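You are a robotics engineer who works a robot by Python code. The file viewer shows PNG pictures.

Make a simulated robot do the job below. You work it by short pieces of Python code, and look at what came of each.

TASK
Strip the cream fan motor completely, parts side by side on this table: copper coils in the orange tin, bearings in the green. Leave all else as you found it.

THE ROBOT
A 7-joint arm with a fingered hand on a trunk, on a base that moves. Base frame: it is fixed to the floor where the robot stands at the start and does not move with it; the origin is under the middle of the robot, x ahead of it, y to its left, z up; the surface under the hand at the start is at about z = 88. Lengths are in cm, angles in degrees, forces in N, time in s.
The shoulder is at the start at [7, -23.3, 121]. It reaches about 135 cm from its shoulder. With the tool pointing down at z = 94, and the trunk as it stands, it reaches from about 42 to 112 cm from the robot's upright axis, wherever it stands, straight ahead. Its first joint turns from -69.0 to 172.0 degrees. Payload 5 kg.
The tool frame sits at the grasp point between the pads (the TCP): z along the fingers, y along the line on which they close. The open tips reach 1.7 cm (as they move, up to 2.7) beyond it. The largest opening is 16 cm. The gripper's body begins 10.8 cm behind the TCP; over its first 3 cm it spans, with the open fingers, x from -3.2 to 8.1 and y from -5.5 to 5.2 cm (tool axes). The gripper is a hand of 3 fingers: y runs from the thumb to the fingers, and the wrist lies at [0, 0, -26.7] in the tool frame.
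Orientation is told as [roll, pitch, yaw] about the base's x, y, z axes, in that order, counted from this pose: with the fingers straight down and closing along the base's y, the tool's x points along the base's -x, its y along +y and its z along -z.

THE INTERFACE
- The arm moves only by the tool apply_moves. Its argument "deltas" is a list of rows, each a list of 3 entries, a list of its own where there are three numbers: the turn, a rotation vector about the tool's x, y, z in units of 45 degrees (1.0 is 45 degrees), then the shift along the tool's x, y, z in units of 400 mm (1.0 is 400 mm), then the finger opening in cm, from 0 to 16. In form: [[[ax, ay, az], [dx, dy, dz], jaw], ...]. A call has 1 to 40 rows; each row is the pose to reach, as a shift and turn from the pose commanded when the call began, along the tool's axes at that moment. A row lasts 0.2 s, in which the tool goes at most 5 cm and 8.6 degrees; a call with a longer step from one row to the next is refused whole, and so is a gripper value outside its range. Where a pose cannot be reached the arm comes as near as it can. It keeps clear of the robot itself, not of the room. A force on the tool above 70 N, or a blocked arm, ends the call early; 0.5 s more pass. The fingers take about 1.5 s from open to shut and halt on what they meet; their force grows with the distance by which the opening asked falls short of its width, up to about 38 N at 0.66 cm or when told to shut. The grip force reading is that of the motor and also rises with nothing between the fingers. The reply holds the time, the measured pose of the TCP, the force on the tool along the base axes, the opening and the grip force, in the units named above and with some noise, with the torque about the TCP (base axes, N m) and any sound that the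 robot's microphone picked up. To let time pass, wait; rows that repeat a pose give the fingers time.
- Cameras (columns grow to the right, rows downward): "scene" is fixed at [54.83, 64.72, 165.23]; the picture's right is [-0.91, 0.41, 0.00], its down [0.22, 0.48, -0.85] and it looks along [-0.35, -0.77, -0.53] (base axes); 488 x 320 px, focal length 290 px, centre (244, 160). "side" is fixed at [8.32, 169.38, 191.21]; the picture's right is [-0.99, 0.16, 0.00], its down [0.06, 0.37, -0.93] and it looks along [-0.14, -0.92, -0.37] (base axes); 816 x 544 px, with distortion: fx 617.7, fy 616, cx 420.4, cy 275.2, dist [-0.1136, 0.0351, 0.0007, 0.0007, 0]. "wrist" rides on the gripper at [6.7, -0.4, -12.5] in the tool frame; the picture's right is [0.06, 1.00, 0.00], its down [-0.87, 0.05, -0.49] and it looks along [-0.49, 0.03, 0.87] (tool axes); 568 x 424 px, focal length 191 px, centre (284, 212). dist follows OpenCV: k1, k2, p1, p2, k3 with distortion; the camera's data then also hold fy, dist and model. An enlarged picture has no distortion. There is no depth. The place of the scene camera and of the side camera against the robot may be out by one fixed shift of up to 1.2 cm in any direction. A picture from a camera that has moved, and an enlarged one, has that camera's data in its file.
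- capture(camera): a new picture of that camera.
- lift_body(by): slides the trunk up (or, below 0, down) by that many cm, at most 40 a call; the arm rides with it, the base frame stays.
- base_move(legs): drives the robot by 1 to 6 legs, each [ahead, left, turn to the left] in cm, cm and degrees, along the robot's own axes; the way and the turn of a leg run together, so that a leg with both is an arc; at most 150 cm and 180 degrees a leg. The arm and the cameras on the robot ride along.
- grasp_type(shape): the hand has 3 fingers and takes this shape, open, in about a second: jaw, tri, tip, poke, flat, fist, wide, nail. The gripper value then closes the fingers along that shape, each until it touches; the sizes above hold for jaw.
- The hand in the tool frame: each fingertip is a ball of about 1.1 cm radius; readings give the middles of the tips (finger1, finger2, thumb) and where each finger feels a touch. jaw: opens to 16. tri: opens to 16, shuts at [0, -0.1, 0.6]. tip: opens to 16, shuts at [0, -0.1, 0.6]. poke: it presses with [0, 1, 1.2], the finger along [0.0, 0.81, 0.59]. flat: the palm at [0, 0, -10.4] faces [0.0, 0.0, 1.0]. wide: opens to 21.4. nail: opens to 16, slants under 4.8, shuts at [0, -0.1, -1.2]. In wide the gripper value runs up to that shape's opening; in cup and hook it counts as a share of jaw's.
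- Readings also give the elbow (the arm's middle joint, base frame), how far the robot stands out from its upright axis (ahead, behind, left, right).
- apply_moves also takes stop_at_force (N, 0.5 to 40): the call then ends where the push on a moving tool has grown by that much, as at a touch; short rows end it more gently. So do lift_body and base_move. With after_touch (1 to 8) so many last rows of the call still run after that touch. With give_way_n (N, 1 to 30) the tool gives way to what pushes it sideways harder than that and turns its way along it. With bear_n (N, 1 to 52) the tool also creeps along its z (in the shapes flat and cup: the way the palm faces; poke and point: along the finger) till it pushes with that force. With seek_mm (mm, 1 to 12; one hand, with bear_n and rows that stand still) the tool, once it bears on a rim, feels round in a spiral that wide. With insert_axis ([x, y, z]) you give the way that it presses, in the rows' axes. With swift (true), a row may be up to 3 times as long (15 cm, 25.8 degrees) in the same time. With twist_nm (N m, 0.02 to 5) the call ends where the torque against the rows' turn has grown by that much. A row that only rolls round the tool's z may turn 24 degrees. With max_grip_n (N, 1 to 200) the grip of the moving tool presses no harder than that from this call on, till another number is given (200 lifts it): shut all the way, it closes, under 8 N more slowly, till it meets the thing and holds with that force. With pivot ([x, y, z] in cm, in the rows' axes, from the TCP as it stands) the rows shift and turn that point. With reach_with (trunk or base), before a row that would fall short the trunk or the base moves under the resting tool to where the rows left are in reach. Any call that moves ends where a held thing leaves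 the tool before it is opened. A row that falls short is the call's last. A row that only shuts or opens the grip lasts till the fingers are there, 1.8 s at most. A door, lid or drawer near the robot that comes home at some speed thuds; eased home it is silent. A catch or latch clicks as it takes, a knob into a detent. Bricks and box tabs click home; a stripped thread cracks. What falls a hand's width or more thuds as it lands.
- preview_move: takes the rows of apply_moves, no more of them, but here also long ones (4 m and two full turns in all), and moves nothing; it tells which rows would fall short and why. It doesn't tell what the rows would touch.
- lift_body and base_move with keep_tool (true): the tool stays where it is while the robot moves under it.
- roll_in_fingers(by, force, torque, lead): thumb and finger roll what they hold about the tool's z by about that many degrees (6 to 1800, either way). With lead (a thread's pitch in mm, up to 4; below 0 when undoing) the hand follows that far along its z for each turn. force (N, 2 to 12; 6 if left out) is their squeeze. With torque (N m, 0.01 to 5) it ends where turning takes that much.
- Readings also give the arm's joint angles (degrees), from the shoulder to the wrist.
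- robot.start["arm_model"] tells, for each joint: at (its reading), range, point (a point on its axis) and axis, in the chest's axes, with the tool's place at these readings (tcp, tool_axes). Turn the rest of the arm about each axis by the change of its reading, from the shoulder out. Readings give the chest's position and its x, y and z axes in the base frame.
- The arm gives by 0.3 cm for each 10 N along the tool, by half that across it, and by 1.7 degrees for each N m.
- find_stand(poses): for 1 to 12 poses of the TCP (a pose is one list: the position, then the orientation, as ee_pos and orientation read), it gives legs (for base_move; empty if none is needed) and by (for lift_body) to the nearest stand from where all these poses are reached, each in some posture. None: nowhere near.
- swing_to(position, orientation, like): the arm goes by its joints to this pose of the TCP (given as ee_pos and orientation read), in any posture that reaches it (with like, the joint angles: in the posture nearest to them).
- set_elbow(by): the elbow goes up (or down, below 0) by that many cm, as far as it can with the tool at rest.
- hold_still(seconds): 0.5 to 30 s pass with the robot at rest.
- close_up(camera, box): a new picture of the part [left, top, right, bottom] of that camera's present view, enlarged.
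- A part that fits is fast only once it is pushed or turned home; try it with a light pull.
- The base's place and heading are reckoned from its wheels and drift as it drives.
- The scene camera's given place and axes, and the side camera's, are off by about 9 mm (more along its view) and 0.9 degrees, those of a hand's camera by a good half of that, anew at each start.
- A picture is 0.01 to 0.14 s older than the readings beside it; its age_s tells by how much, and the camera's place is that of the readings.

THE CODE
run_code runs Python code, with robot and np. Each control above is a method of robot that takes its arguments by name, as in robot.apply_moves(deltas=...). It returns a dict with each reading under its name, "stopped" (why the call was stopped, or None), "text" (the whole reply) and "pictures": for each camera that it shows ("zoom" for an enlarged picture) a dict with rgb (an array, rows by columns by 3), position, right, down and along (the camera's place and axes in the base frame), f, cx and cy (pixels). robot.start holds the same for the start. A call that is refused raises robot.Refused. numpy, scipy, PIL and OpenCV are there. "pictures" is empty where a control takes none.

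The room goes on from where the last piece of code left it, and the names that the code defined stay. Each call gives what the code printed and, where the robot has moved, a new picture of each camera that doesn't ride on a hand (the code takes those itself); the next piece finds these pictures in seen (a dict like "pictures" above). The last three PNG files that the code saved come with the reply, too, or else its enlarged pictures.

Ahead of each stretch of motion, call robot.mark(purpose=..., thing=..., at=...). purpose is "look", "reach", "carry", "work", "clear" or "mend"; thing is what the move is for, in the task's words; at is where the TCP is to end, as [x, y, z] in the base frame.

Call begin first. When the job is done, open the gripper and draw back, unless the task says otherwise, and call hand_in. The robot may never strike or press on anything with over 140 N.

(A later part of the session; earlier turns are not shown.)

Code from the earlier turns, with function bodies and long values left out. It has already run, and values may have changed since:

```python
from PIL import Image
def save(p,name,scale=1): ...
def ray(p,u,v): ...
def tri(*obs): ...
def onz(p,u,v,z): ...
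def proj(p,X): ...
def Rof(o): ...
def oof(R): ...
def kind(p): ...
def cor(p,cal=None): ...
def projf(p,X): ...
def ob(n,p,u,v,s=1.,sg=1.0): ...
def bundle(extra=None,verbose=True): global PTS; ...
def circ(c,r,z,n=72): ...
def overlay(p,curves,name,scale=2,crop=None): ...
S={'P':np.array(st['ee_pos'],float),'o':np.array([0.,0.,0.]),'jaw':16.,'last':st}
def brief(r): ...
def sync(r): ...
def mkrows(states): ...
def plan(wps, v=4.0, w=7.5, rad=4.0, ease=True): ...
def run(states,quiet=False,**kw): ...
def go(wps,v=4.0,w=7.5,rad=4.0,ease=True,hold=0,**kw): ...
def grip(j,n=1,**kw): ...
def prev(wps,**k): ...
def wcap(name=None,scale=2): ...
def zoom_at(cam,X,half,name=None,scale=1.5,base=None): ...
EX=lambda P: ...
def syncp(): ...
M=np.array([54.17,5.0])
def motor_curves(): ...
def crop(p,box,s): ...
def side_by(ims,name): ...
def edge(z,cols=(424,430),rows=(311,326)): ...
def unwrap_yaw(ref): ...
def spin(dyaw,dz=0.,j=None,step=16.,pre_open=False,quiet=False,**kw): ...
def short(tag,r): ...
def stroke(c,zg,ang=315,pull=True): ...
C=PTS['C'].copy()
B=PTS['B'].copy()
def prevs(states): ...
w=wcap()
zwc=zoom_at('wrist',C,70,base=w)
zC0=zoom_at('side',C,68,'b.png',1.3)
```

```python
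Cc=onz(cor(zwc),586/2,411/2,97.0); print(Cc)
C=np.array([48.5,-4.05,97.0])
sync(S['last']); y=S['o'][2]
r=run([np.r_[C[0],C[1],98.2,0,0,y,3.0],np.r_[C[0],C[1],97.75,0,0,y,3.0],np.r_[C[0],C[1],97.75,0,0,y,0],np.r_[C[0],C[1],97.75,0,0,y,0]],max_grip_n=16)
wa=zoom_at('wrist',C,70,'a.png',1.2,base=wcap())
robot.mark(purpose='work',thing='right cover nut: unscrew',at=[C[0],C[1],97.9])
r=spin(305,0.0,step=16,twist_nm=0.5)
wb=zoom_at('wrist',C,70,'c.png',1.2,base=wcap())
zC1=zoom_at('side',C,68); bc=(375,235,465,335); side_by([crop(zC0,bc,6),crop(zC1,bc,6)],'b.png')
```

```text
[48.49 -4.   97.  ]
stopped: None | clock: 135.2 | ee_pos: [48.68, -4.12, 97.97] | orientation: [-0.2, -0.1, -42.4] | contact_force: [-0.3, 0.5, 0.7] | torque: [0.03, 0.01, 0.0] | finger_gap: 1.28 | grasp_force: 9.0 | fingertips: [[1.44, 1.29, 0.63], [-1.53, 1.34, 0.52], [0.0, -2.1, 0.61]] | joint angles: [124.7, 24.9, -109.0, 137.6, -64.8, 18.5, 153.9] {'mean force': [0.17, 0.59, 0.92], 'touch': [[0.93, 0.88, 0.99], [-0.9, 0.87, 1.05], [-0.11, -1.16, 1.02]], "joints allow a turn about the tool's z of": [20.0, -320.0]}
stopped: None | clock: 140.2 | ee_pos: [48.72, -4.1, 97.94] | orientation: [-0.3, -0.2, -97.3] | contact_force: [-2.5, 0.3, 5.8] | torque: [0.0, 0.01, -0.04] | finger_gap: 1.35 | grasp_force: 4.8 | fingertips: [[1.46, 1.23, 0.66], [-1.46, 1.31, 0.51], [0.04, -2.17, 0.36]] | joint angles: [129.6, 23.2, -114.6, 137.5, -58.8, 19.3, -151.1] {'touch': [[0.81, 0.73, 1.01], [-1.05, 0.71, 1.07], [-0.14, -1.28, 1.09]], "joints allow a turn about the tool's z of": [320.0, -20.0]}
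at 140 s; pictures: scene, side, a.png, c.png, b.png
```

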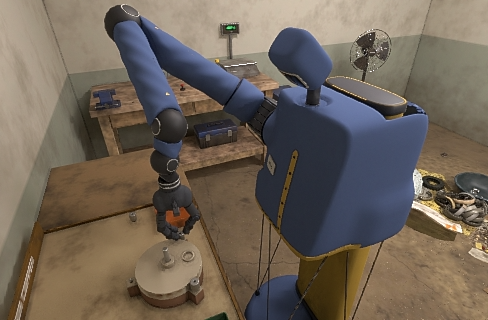

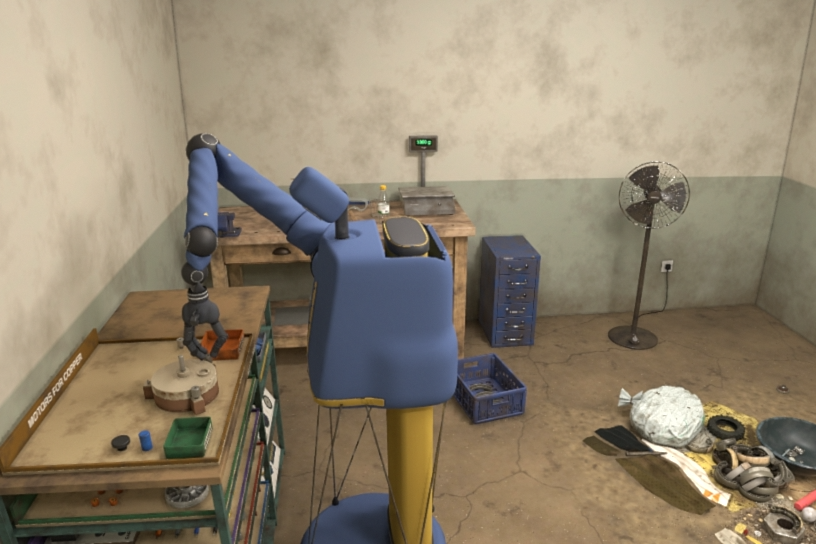

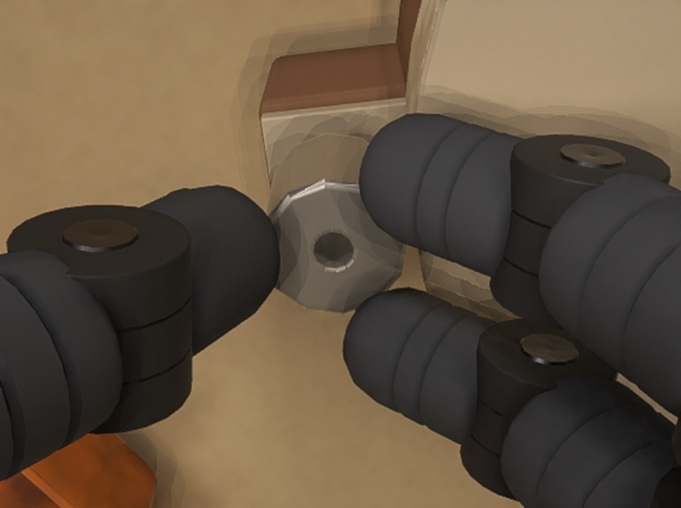

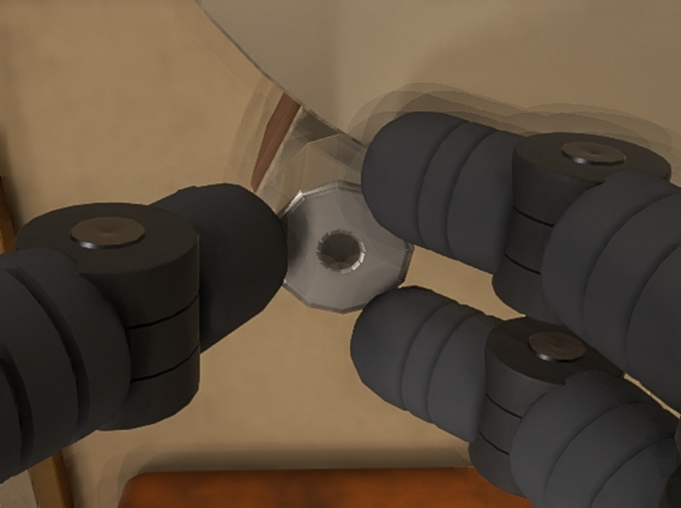

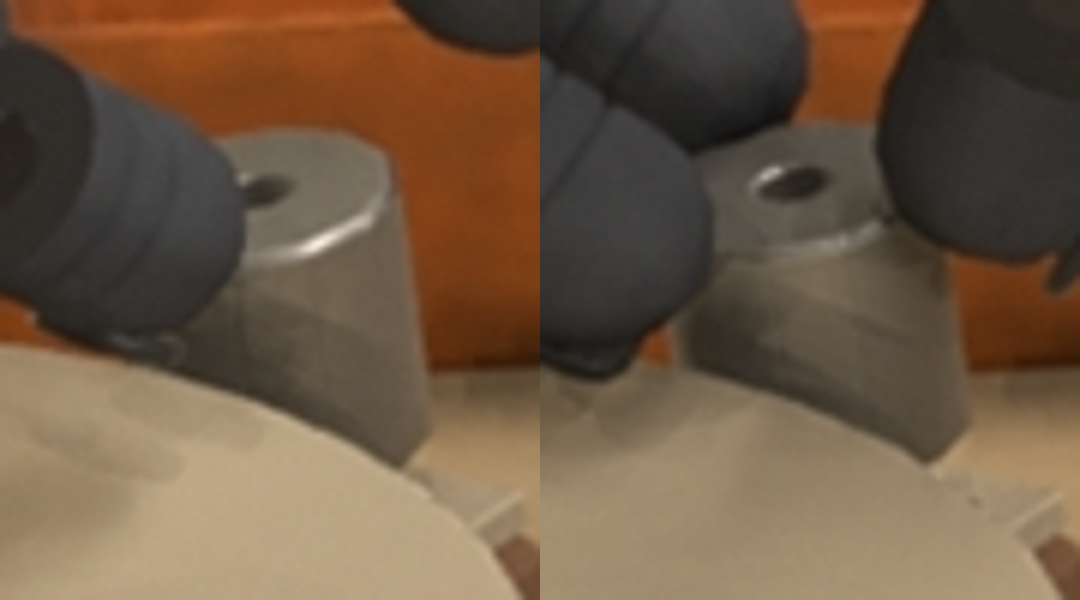

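```python
def stroke2(ang,dzg=0.0,dxy=(0,0),pull=False,up=0.18,lead=0.05):
    r=spin(-ang,up,j=3.2,step=22,pre_open=True,quiet=True); short('back',r)
    p=S['P']+[dxy[0],dxy[1],-up+dzg]
    r=run([np.r_[p,S['o'],2.9],np.r_[p,S['o'],0]],max_grip_n=16,quiet=True); short('grip',r)
    r=spin(ang,lead,step=20,twist_nm=0.5,quiet=True); short('turn',r)
    if r['stopped']: return 'stuck'
    if not pull: return 'held'
    y=S['o'][2]
    r=go([dict(z=S['P'][2]+0.6)],v=0.15,ease=False,stop_at_force=4,quiet=True); short('pull',r); unwrap_yaw(y)
    return 'held' if r['stopped'] else 'free'
zz=[zC1]
for k in range(3):
    res=stroke2(305,dzg=(0.0 if k==0 else -0.02),dxy=((-0.08,0) if k==0 else (0,0)))
    zz.append(zoom_at('side',C,68)); print(res)
    if res!='held': break
side_by([crop(z,bc,4) for z in zz],'b.png')
```

```text
back  145.8 [48.72, -4.08, 97.94] [-0.2, 0.2, -42.2] F [-0.4, 0.1, -0.5] T [0.0, -0.02, -0.01] gap 3.15 g 0.1 j7 153.5 
grip  147.5 [48.67, -4.0, 97.81] [-0.2, 0.2, -41.9] F [0.6, 2.2, 1.2] T [0.03, 0.01, 0.01] gap 1.46 g 11.7 j7 153.4 
turn  151.5 [48.68, -4.0, 98.09] [0.1, -0.1, -97.1] F [3.4, 0.2, 3.0] T [0.0, -0.04, -0.01] gap 1.36 g 5.1 j7 -151.0 
held
back  157.1 [48.64, -4.02, 98.08] [-0.3, 0.0, -42.5] F [0.3, 0.3, -0.7] T [0.0, 0.03, -0.02] gap 3.38 g 0.1 j7 153.9 
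grip  158.7 [48.73, -4.06, 97.84] [-0.1, -0.1, -42.2] F [1.4, 1.0, 0.5] T [-0.02, -0.01, -0.01] gap 1.72 g 8.9 j7 153.8 
turn  162.7 [48.72, -4.01, 98.03] [-0.2, 0.0, -97.0] F [2.2, -2.0, 3.8] T [-0.03, 0.0, -0.05] gap 1.5 g 16.0 j7 -151.3 
held
back  167.8 [48.61, -4.17, 98.06] [-0.1, 0.1, -42.2] F [-0.7, -0.1, 0.0] T [-0.03, -0.02, -0.03] gap 3.19 g 0.0 j7 153.6 
grip  169.8 [48.58, -3.99, 97.96] [-0.2, 0.1, -42.0] F [-0.4, 1.3, -0.1] T [0.02, -0.01, 0.0] gap 1.47 g 12.4 j7 153.5 
turn  173.8 [48.62, -4.04, 97.98] [-0.2, 0.0, -97.1] F [0.8, -2.5, 3.6] T [-0.05, 0.03, -0.06] gap 1.35 g 16.5 j7 -151.1 
held
at 174 s; pictures: scene, side, b.png
```

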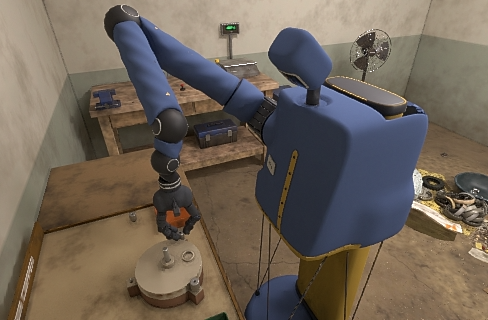

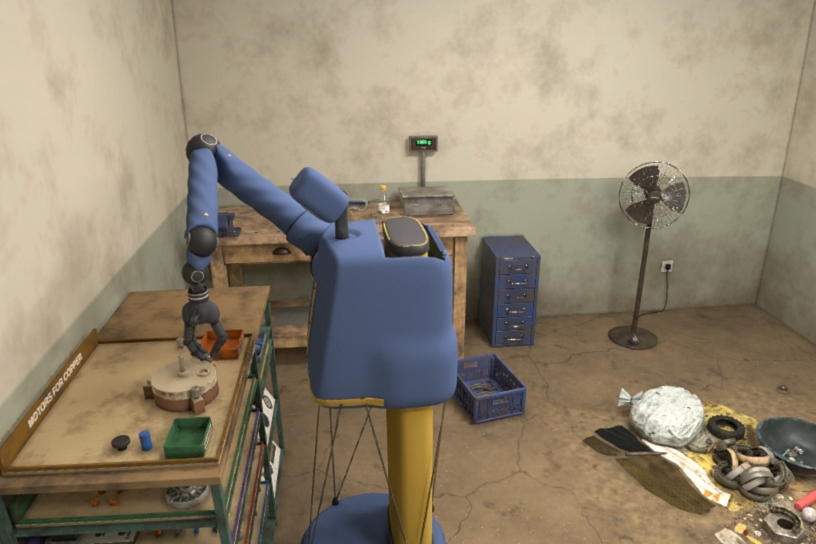

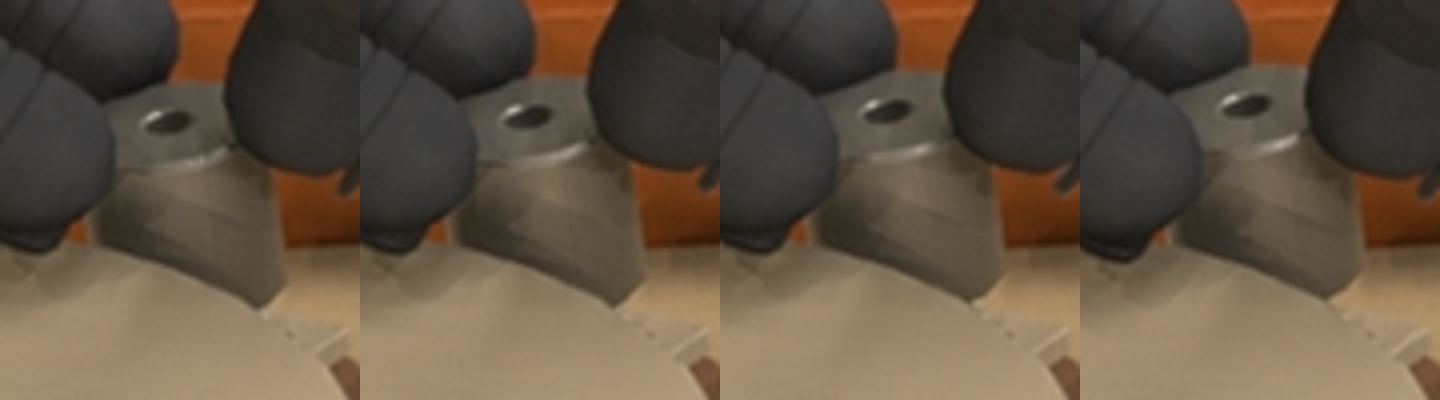

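```python
res=stroke2(305,dzg=-0.03,pull=True); print(res)
zz.append(zoom_at('side',C,68)); side_by([crop(z,(375,215,465,335),5) for z in zz[-2:]],'b.png')
```

```text
back  179.3 [48.6, -4.04, 98.12] [-0.2, 0.1, -42.3] F [-0.1, -0.8, 0.9] T [-0.02, 0.01, 0.02] gap 3.32 g 0.0 j7 153.6 
grip  181.1 [48.59, -4.09, 98.07] [-0.3, 0.3, -42.0] F [-0.3, -0.1, 0.2] T [-0.02, -0.02, 0.0] gap 1.47 g 16.1 j7 153.4 
turn  185.1 [48.63, -3.99, 98.06] [-0.1, 0.1, -96.8] F [1.7, 0.3, 6.7] T [0.0, 0.0, -0.03] gap 1.54 g 16.1 j7 -151.3 
pull stop 187.1 [48.59, -3.99, 98.69] [-0.4, 0.0, -97.2] F [1.6, -0.2, 3.5] T [0.01, -0.01, 0.03] gap 0.93 g 15.5 j7 -151.2 
held
at 187 s; pictures: scene, side, b.png
```

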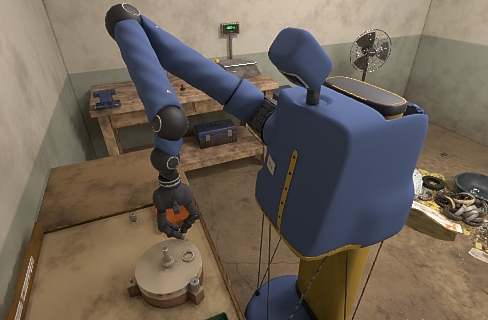

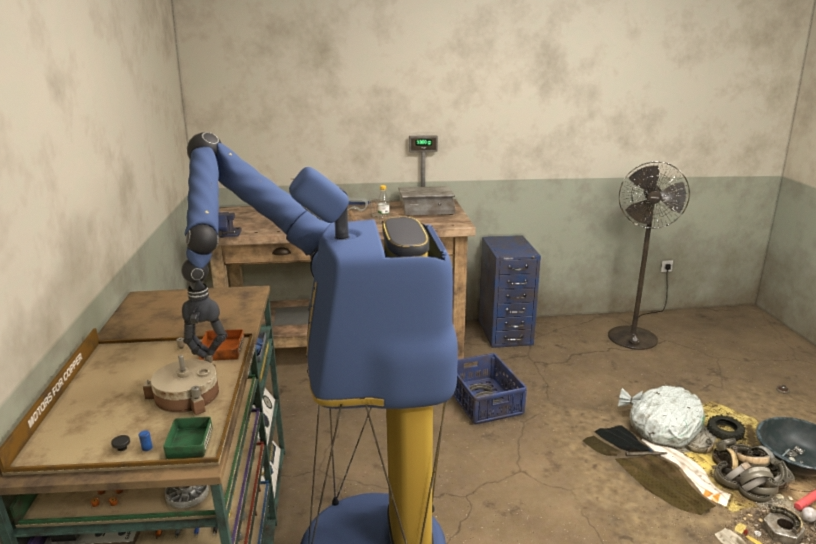

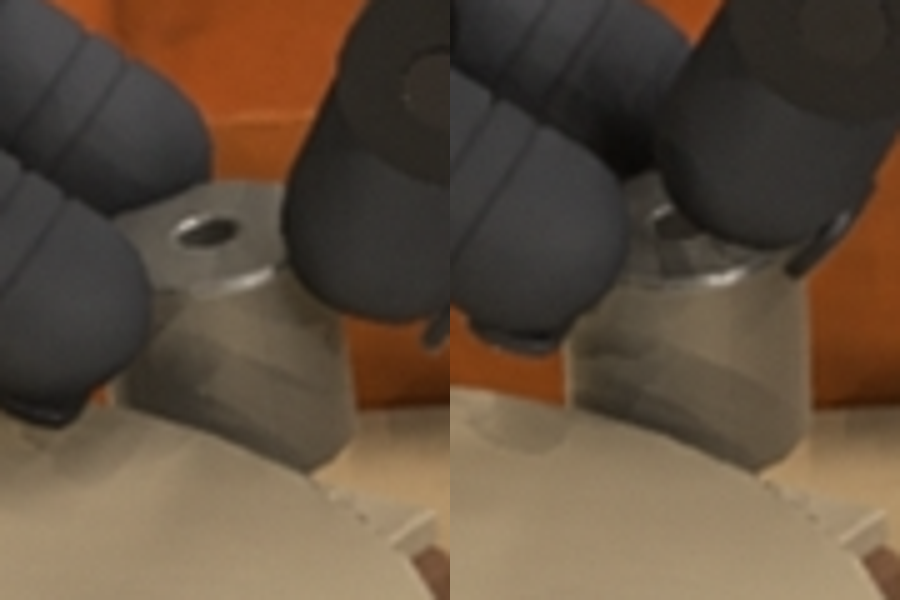

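```python
robot.mark(purpose='mend',thing='right cover nut: grip it lower to lift it off',at=[48.55,-4.05,97.45])
r=spin(-45,0,j=3.4,step=14,pre_open=True)
w=wcap(); zwc=zoom_at('wrist',C,70,base=w); overlay(zwc,[circ(C,1.2,97.4),[C[0],C[1],97.4],circ(M,9.35,96)],'a.png',2)
zz.append(zoom_at('side',C,68)); side_by([crop(z,(375,215,465,335),5) for z in zz[-3:]],'b.png')
zoom_at('scene',C,41,'c.png',2)
```

```text
stopped: None | clock: 189.9 | ee_pos: [48.53, -3.9, 98.5] | orientation: [-0.3, -0.4, -142.3] | contact_force: [-0.1, -0.5, 0.9] | torque: [0.01, 0.01, -0.03] | finger_gap: 3.43 | grasp_force: 0.0 | fingertips: [[1.54, 2.73, 0.62], [-1.51, 2.65, 0.69], [0.04, -2.85, 0.47]] | joint angles: [129.0, 23.9, -113.2, 137.5, -59.9, 19.9, -106.1] {"joints allow a turn about the tool's z of": [280.0, -60.0]}
at 190 s; pictures: scene, side, a.png, b.png, c.png
```

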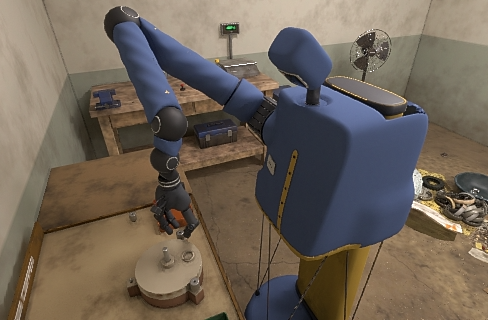

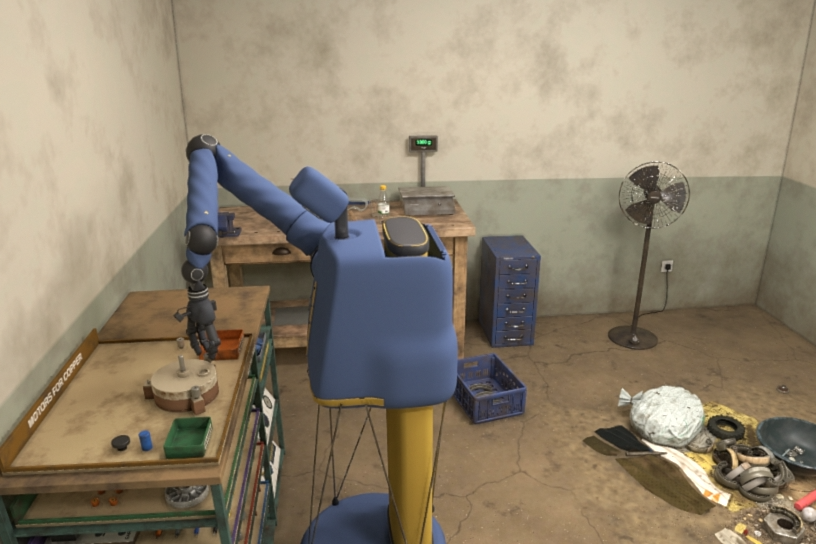

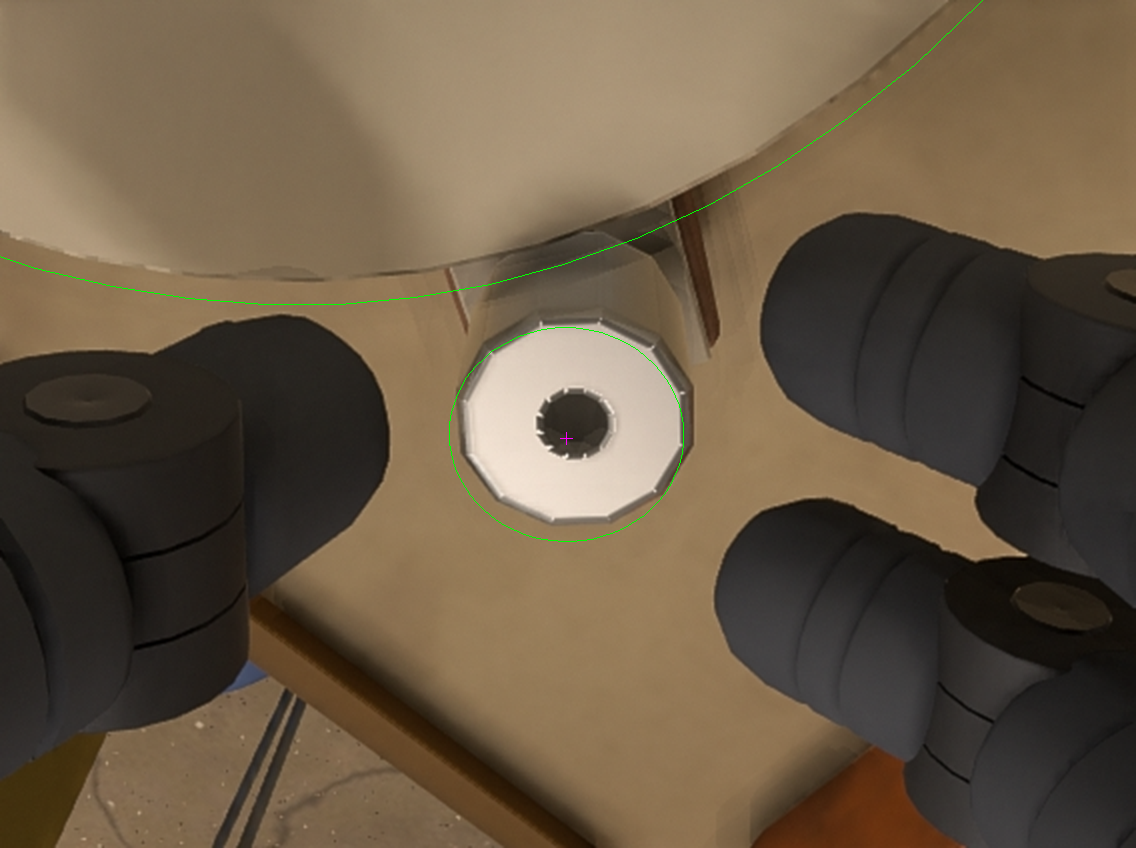

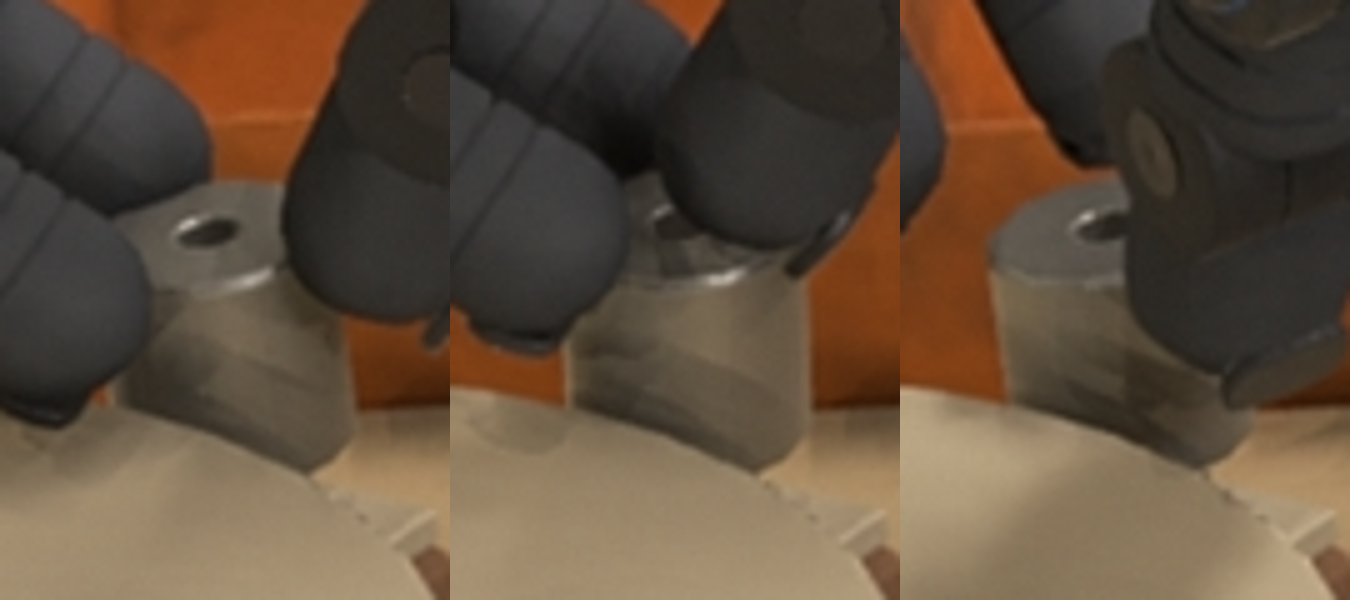

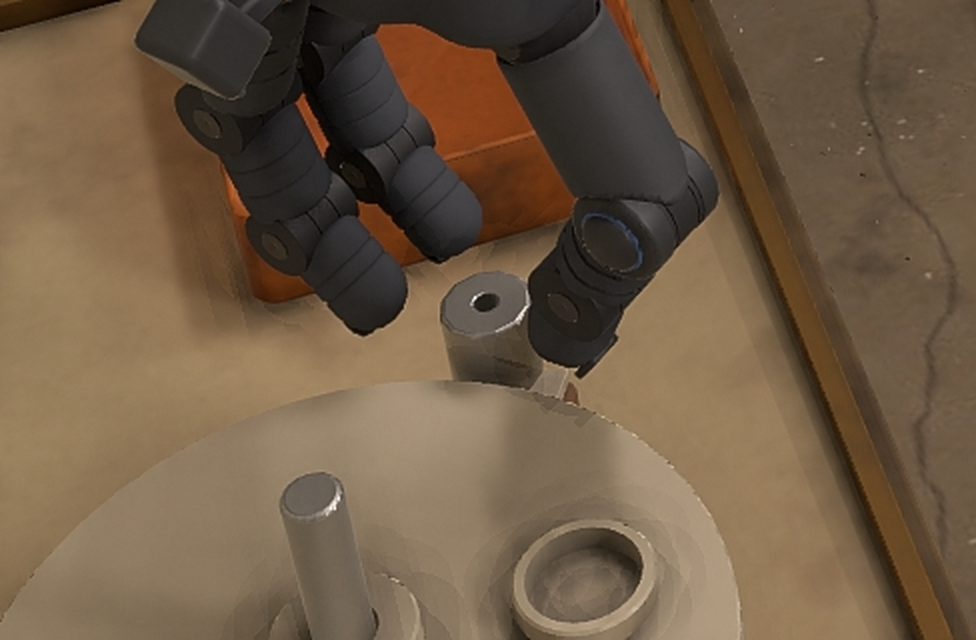

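```python
Cc=onz(cor(zwc),575/2,423/2,97.35); print(Cc)
y=S['o'][2]; sync(S['last']); unwrap_yaw(y); y=S['o'][2]
p=np.array([48.6,-4.03,97.42])
r=run([np.r_[p[0],p[1],97.9,0,0,y,3.2],np.r_[p,0,0,y,3.0],np.r_[p,0,0,y,0]],max_grip_n=12)
robot.mark(purpose='work',thing='right cover nut: lift it off the stud',at=[48.6,-4.03,99.4])
r=go([dict(z=99.4)],v=0.35,ease=False,stop_at_force=6); unwrap_yaw(y)
zoom_at('side',C,68,'a.png',1.3)
```

```text
[48.67 -4.01 97.35]
stopped: None | clock: 191.6 | ee_pos: [48.8, -4.14, 97.38] | orientation: [0.3, 0.0, -142.4] | contact_force: [0.0, -0.4, 0.3] | torque: [-0.01, -0.02, 0.03] | finger_gap: 1.48 | grasp_force: 5.2 | fingertips: [[1.53, 1.45, 0.67], [-1.42, 1.73, 0.72], [0.03, -2.34, 0.53]] | joint angles: [128.2, 23.5, -113.6, 137.9, -60.1, 18.1, -105.8] {'touch': [[0.9, 0.65, 0.78], None, [0.06, -1.29, 0.57]], "joints allow a turn about the tool's z of": [280.0, -60.0]}
stopped: None | clock: 193.1 | ee_pos: [48.63, -4.22, 99.67] | orientation: [0.3, 0.1, -142.4] | contact_force: [-0.3, 0.0, -0.3] | torque: [0.03, 0.04, 0.01] | finger_gap: 1.52 | grasp_force: 8.6 | fingertips: [[1.57, 1.4, 0.53], [-1.57, 1.4, 0.57], [-0.02, -2.24, 0.54]] | joint angles: [129.7, 24.3, -112.4, 137.8, -60.7, 20.5, -106.0] {'touch': [[0.9, 0.79, 0.53], [-0.78, 0.92, 0.6], [0.0, -1.21, 0.47]], "joints allow a turn about the tool's z of": [280.0, -60.0]}
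at 193 s; pictures: scene, side, a.png
```

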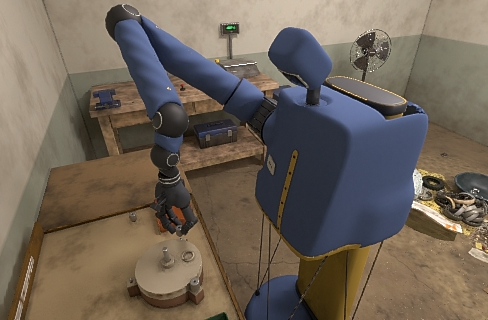

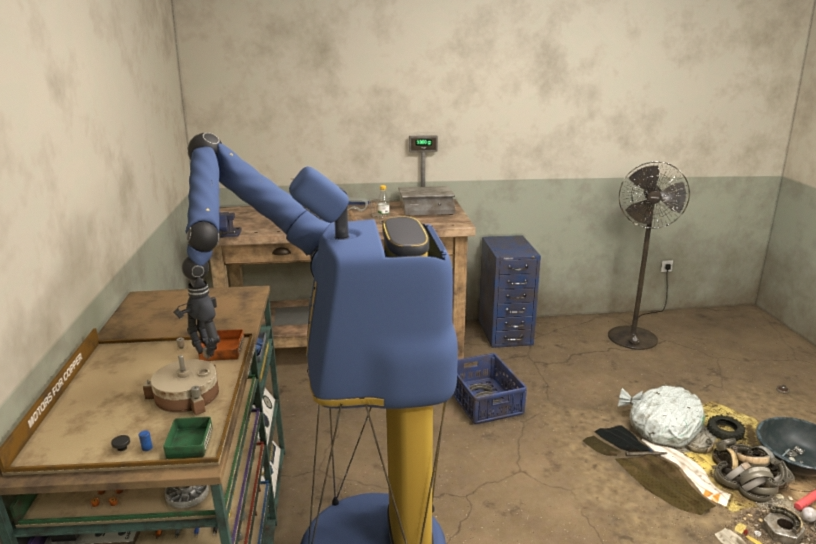

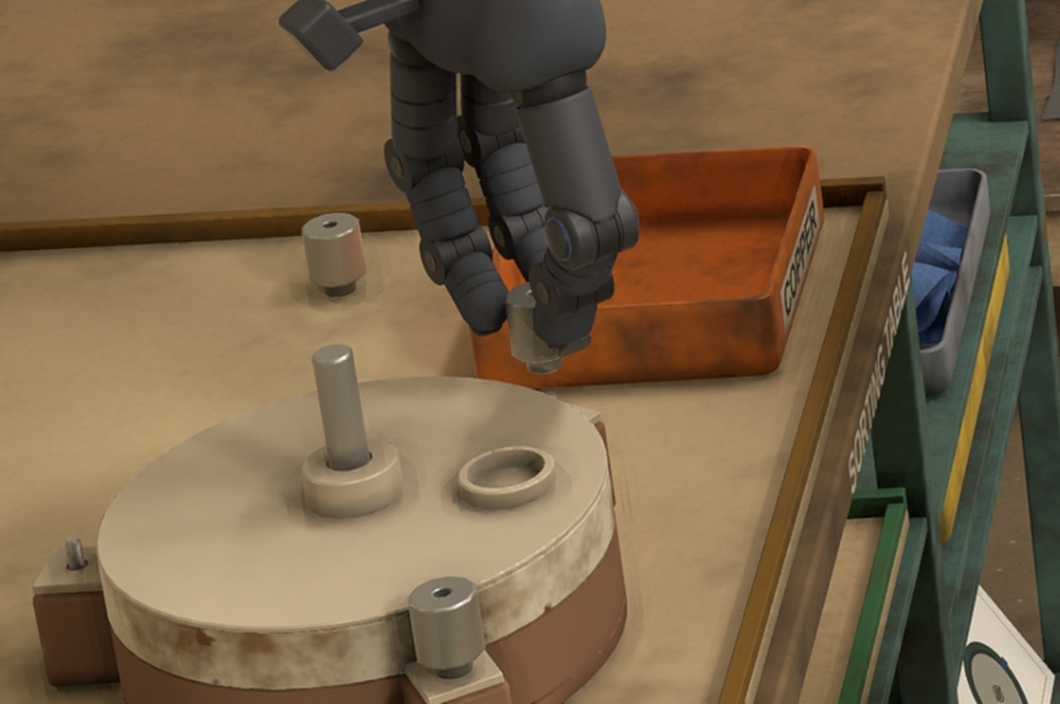

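```python
syncp()
robot.mark(purpose='carry',thing='right cover nut to the table',at=[62,-19.7,92.6])
r=go([dict(z=101.5,yaw=212,r=1.5),dict(p=[62,-19.7,100],yaw=110),dict(z=93.5,yaw=90)],w=8.4,rad=4)
r=go([dict(z=91.9)],v=0.25,ease=False,stop_at_force=2.0)
zq=zoom_at('side',[62,-19.7,92],68,'a.png',1.3)
```

```text
stopped: None | clock: 197.0 | ee_pos: [62.08, -19.45, 93.35] | orientation: [-0.2, 0.4, 90.2] | contact_force: [0.1, 0.5, 0.6] | torque: [0.01, 0.03, -0.02] | finger_gap: 1.39 | grasp_force: 8.5 | fingertips: [[1.57, 1.4, 0.53], [-1.57, 1.4, 0.57], [-0.02, -2.24, 0.54]] | joint angles: [123.5, 39.1, -122.5, 126.0, -67.6, 14.2, -7.7] {'touch': [[0.87, 0.78, 0.54], [-0.79, 0.88, 0.55], [0.01, -1.24, 0.48]], "joints allow a turn about the tool's z of": [180.0, -160.0]}
stopped: stopped in row 6: the force on the tool changed by as much as was asked; the commanded pose now lies on the row's line, as far along as the tool got | clock: 198.7 | ee_pos: [61.95, -19.6, 92.32] | orientation: [-0.2, 0.4, 90.2] | contact_force: [0.3, 0.1, -0.2] | torque: [-0.03, -0.04, -0.02] | finger_gap: 1.49 | grasp_force: 9.3 | fingertips: [[1.57, 1.4, 0.53], [-1.57, 1.4, 0.57], [-0.02, -2.24, 0.54]] | joint angles: [122.7, 39.1, -122.6, 126.0, -67.4, 13.4, -7.9] {'touch': [[0.97, 0.79, 0.59], [-0.79, 0.89, 0.58], [0.04, -1.21, 0.5]], "joints allow a turn about the tool's z of": [180.0, -160.0], 'stopped in row 6': "the force on the tool changed by as much as was asked; the commanded pose now lies on the row's line, as far along as the tool got"}
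at 199 s; pictures: scene, side, a.png
```

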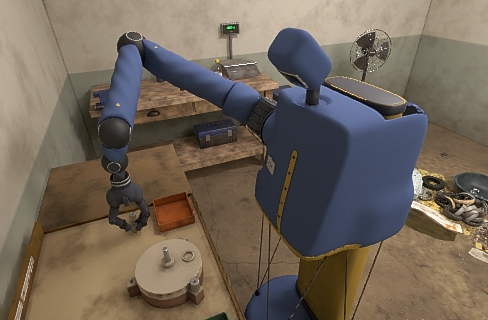

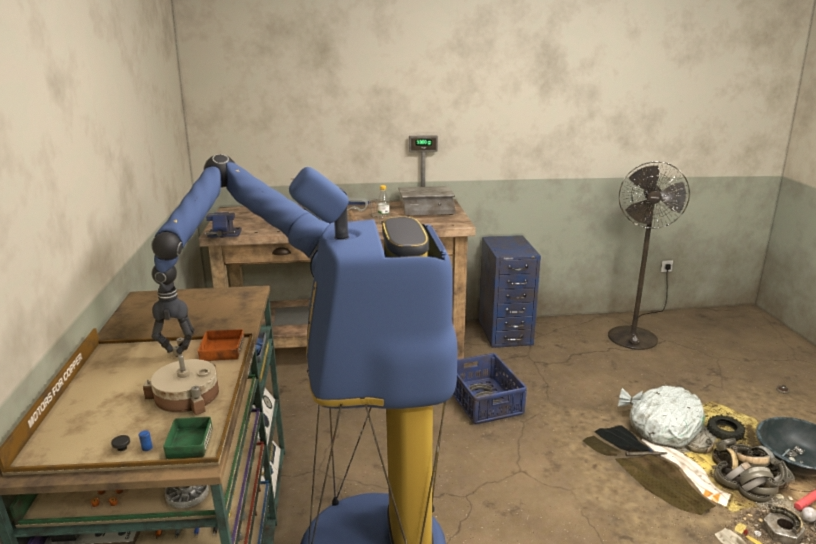

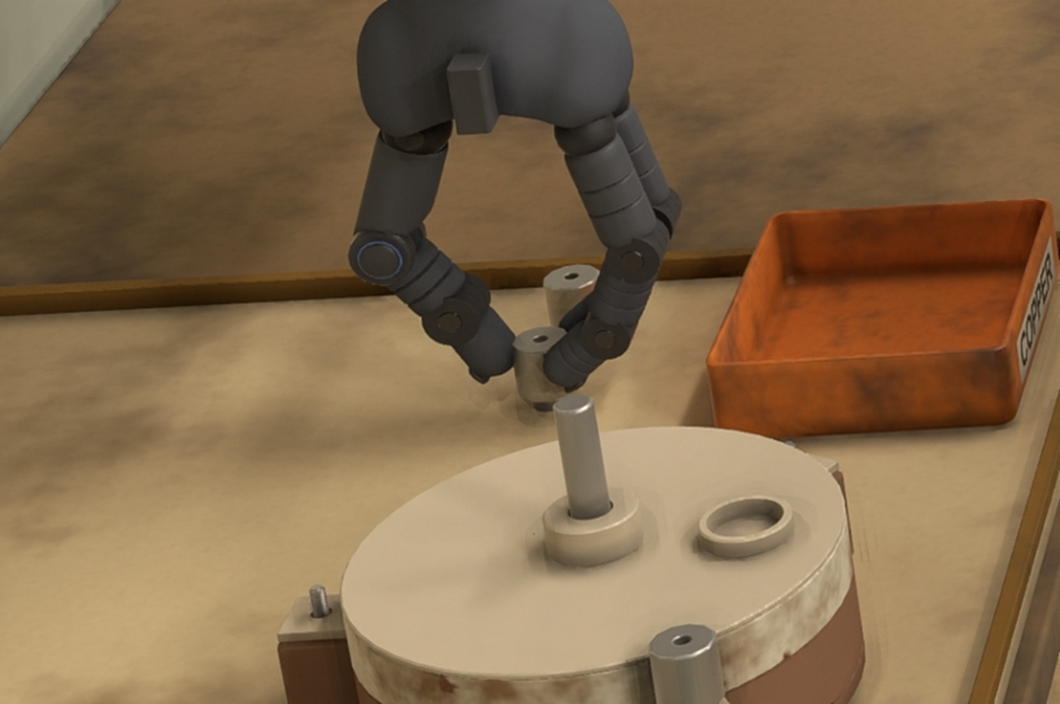

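```python
robot.mark(purpose='clear',thing='right cover nut',at=[62,-19.7,97])
r=grip(3.2,quiet=True)
robot.mark(purpose='reach',thing='left cover nut',at=[B[0],B[1],97.8])
r=go([dict(z=96,yaw=90,r=1.5),dict(p=[59,-11,107],yaw=60),dict(p=[B[0],B[1],107],yaw=-25,r=3),dict(z=99,yaw=-38)],w=8.4,rad=4)
w=wcap(); zwb=zoom_at('wrist',B,70,base=w); overlay(zwb,[circ(B,1.2,97),B,circ(M,9.35,96)],'a.png',2)
zB0=zoom_at('side',B,68,'b.png',1.3); print(projf(cor(zB0),B))
```

```text
stopped: None | clock: 204.2 | ee_pos: [49.09, 14.41, 99.32] | orientation: [0.4, 0.3, -38.2] | contact_force: [-0.2, 0.6, 0.1] | torque: [0.01, -0.01, 0.0] | finger_gap: 3.29 | grasp_force: 0.1 | fingertips: [[1.53, 2.53, 0.62], [-1.51, 2.58, 0.58], [0.05, -2.87, 0.52]] | joint angles: [118.7, 6.9, -98.8, 123.4, -69.3, 20.5, 156.3] {"joints allow a turn about the tool's z of": [10.0, -330.0]}
[413.93940492 267.16189756]
at 204 s; pictures: scene, side, a.png, b.png
```

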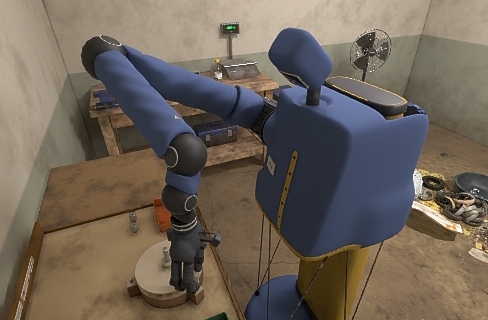

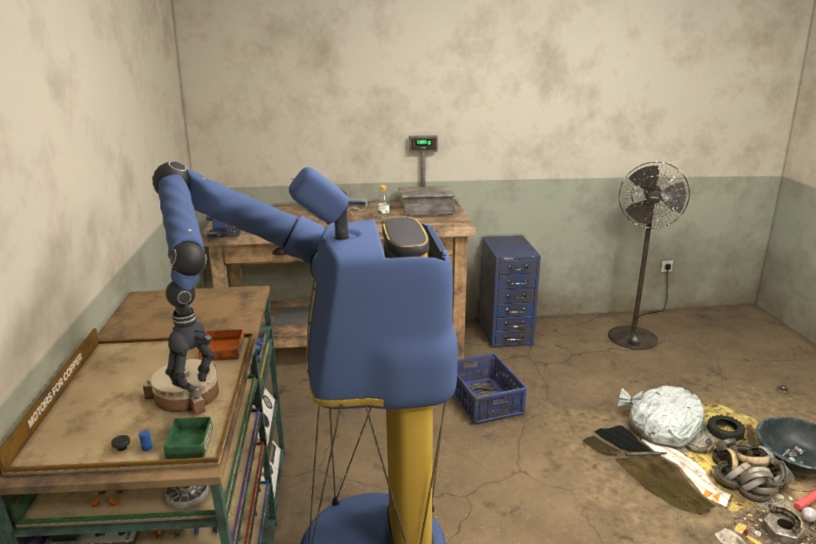

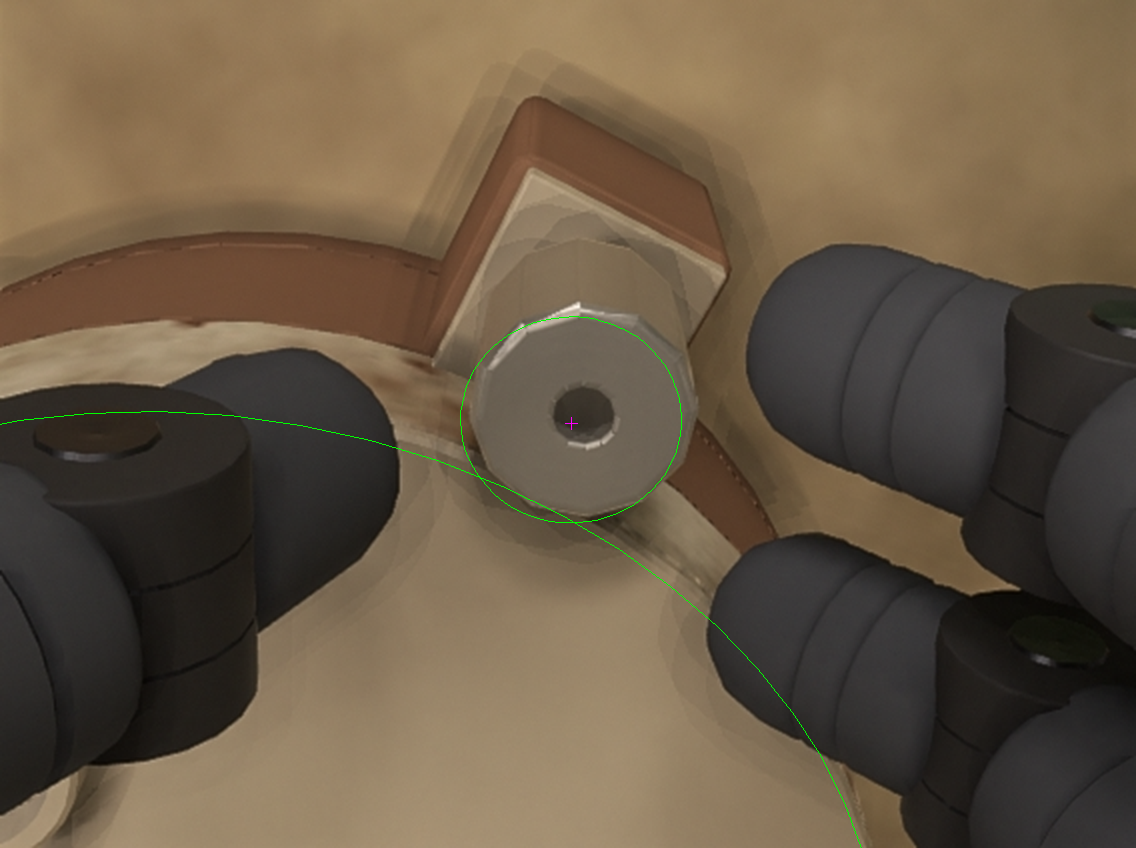

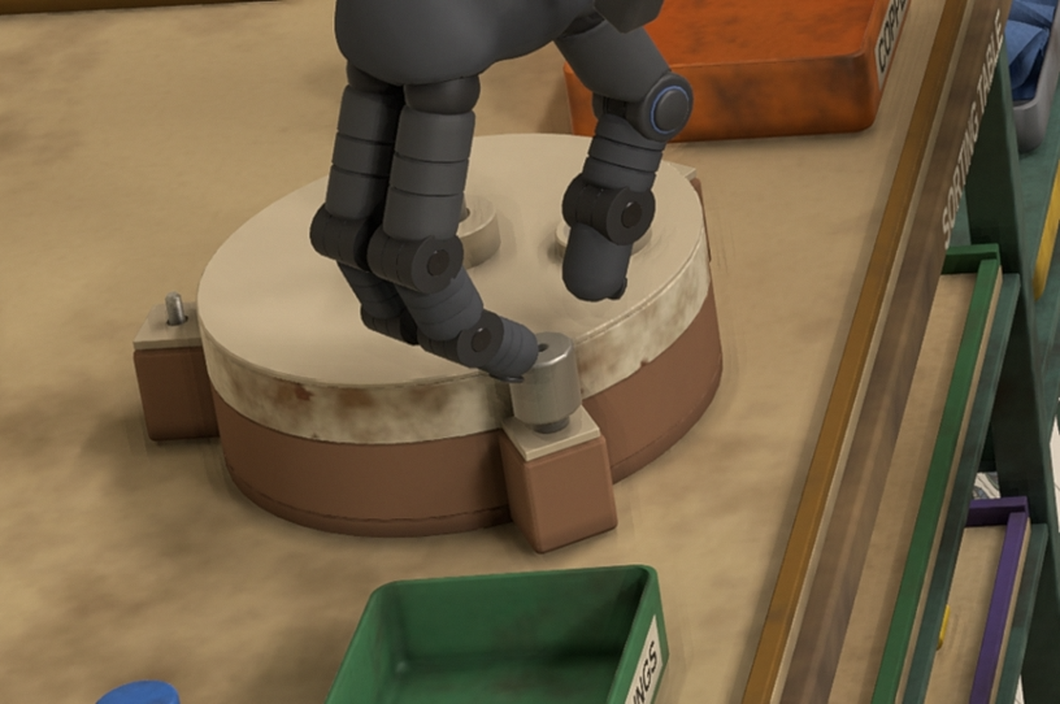

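```python
Bc=onz(cor(zwb),584/2,414/2,97.0); print(Bc)
B=np.array([49.0,14.58,97.0])
y=S['o'][2]; sync(S['last']); y=S['o'][2]
r=run([np.r_[B[0],B[1],98.4,0,0,y,3.1],np.r_[B[0],B[1],97.9,0,0,y,3.0]],quiet=True); short('down',r)
syncp()
r=run([np.r_[B[0],B[1],97.77,0,0,y,2.9],np.r_[B[0],B[1],97.77,0,0,y,0]],max_grip_n=16)
robot.mark(purpose='work',thing='left cover nut: unscrew',at=[B[0],B[1],97.9])
r=spin(305,0.0,step=16,twist_nm=0.5)
zB1=zoom_at('side',B,68); bb=(375,235,465,345); side_by([crop(zB0,bb,6),crop(zB1,bb,6)],'b.png')
```

```text
[48.93 14.62 97.  ]
down  205.0 [49.03, 14.45, 97.96] [-0.2, -0.3, -38.2] F [0.6, 0.7, -0.6] T [0.03, -0.02, 0.0] gap 3.11 g 0.0 j7 156.6 
stopped: None | clock: 206.5 | ee_pos: [49.0, 14.63, 97.88] | orientation: [-0.2, -0.2, -38.2] | contact_force: [0.9, 1.6, 1.1] | torque: [0.01, -0.03, -0.03] | finger_gap: 1.46 | grasp_force: 5.0 | fingertips: [[1.52, 1.3, 0.7], [-1.52, 1.94, 0.66], [-0.02, -2.19, 0.5]] | joint angles: [117.8, 5.8, -99.6, 123.2, -69.5, 19.4, 156.6] {'touch': [[0.7, 0.77, 0.86], None, [-0.18, -1.01, 0.89]], "joints allow a turn about the tool's z of": [10.0, -330.0]}
stopped: None | clock: 211.3 | ee_pos: [48.89, 14.71, 97.89] | orientation: [0.1, 0.2, -92.8] | contact_force: [-2.9, 1.2, 7.6] | torque: [0.03, 0.0, -0.03] | finger_gap: 1.46 | grasp_force: 4.9 | fingertips: [[1.47, 1.27, 0.61], [-1.49, 1.62, 0.49], [0.0, -1.85, 0.49]] | joint angles: [136.1, 0.2, -117.7, 124.3, -42.6, 24.4, -144.2] {'touch': [[0.81, 0.83, 0.93], [-1.04, 1.05, 0.86], [-0.2, -1.14, 0.95]], "joints allow a turn about the tool's z of": [320.0, -30.0]}
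at 211 s; pictures: scene, side, b.png
```

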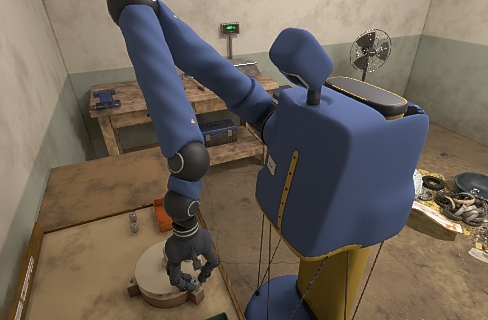

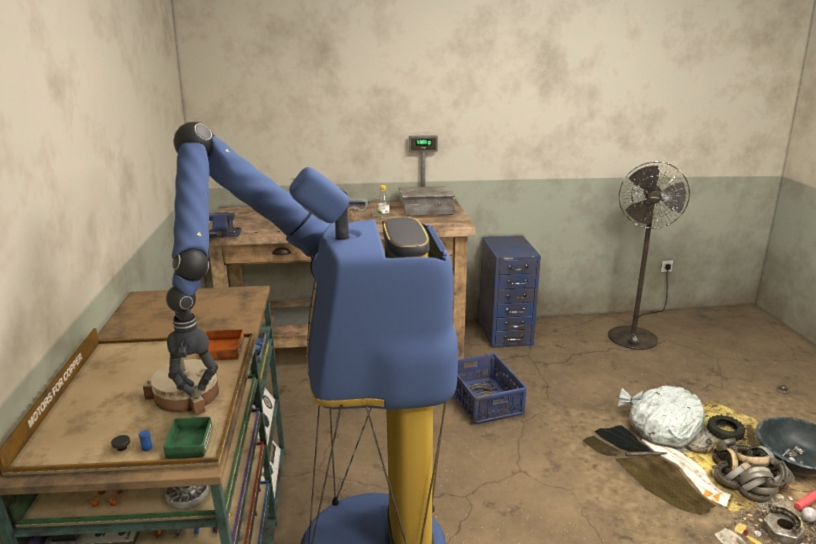

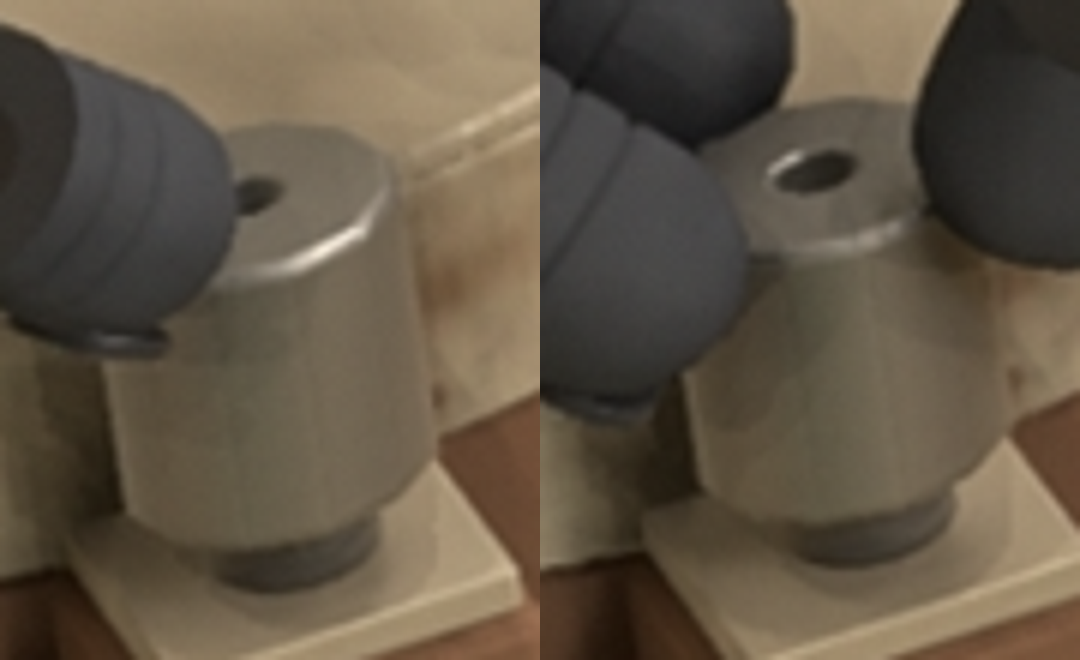

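```python
def cropX(p,X,w,h,s):
    u,v=projf(cor(p),X); im=Image.fromarray(np.asarray(p['rgb']).astype(np.uint8))
    return im.transform((w*s,h*s),Image.EXTENT,(u-w/2,v-h/2,u+w/2,v+h/2),Image.BICUBIC)
Xb=B-[0,0,1.5]
side_by([cropX(z,Xb,80,110,7) for z in (zB0,zB1)],'b.png')
```

```text
at 211 s; pictures: b.png
```

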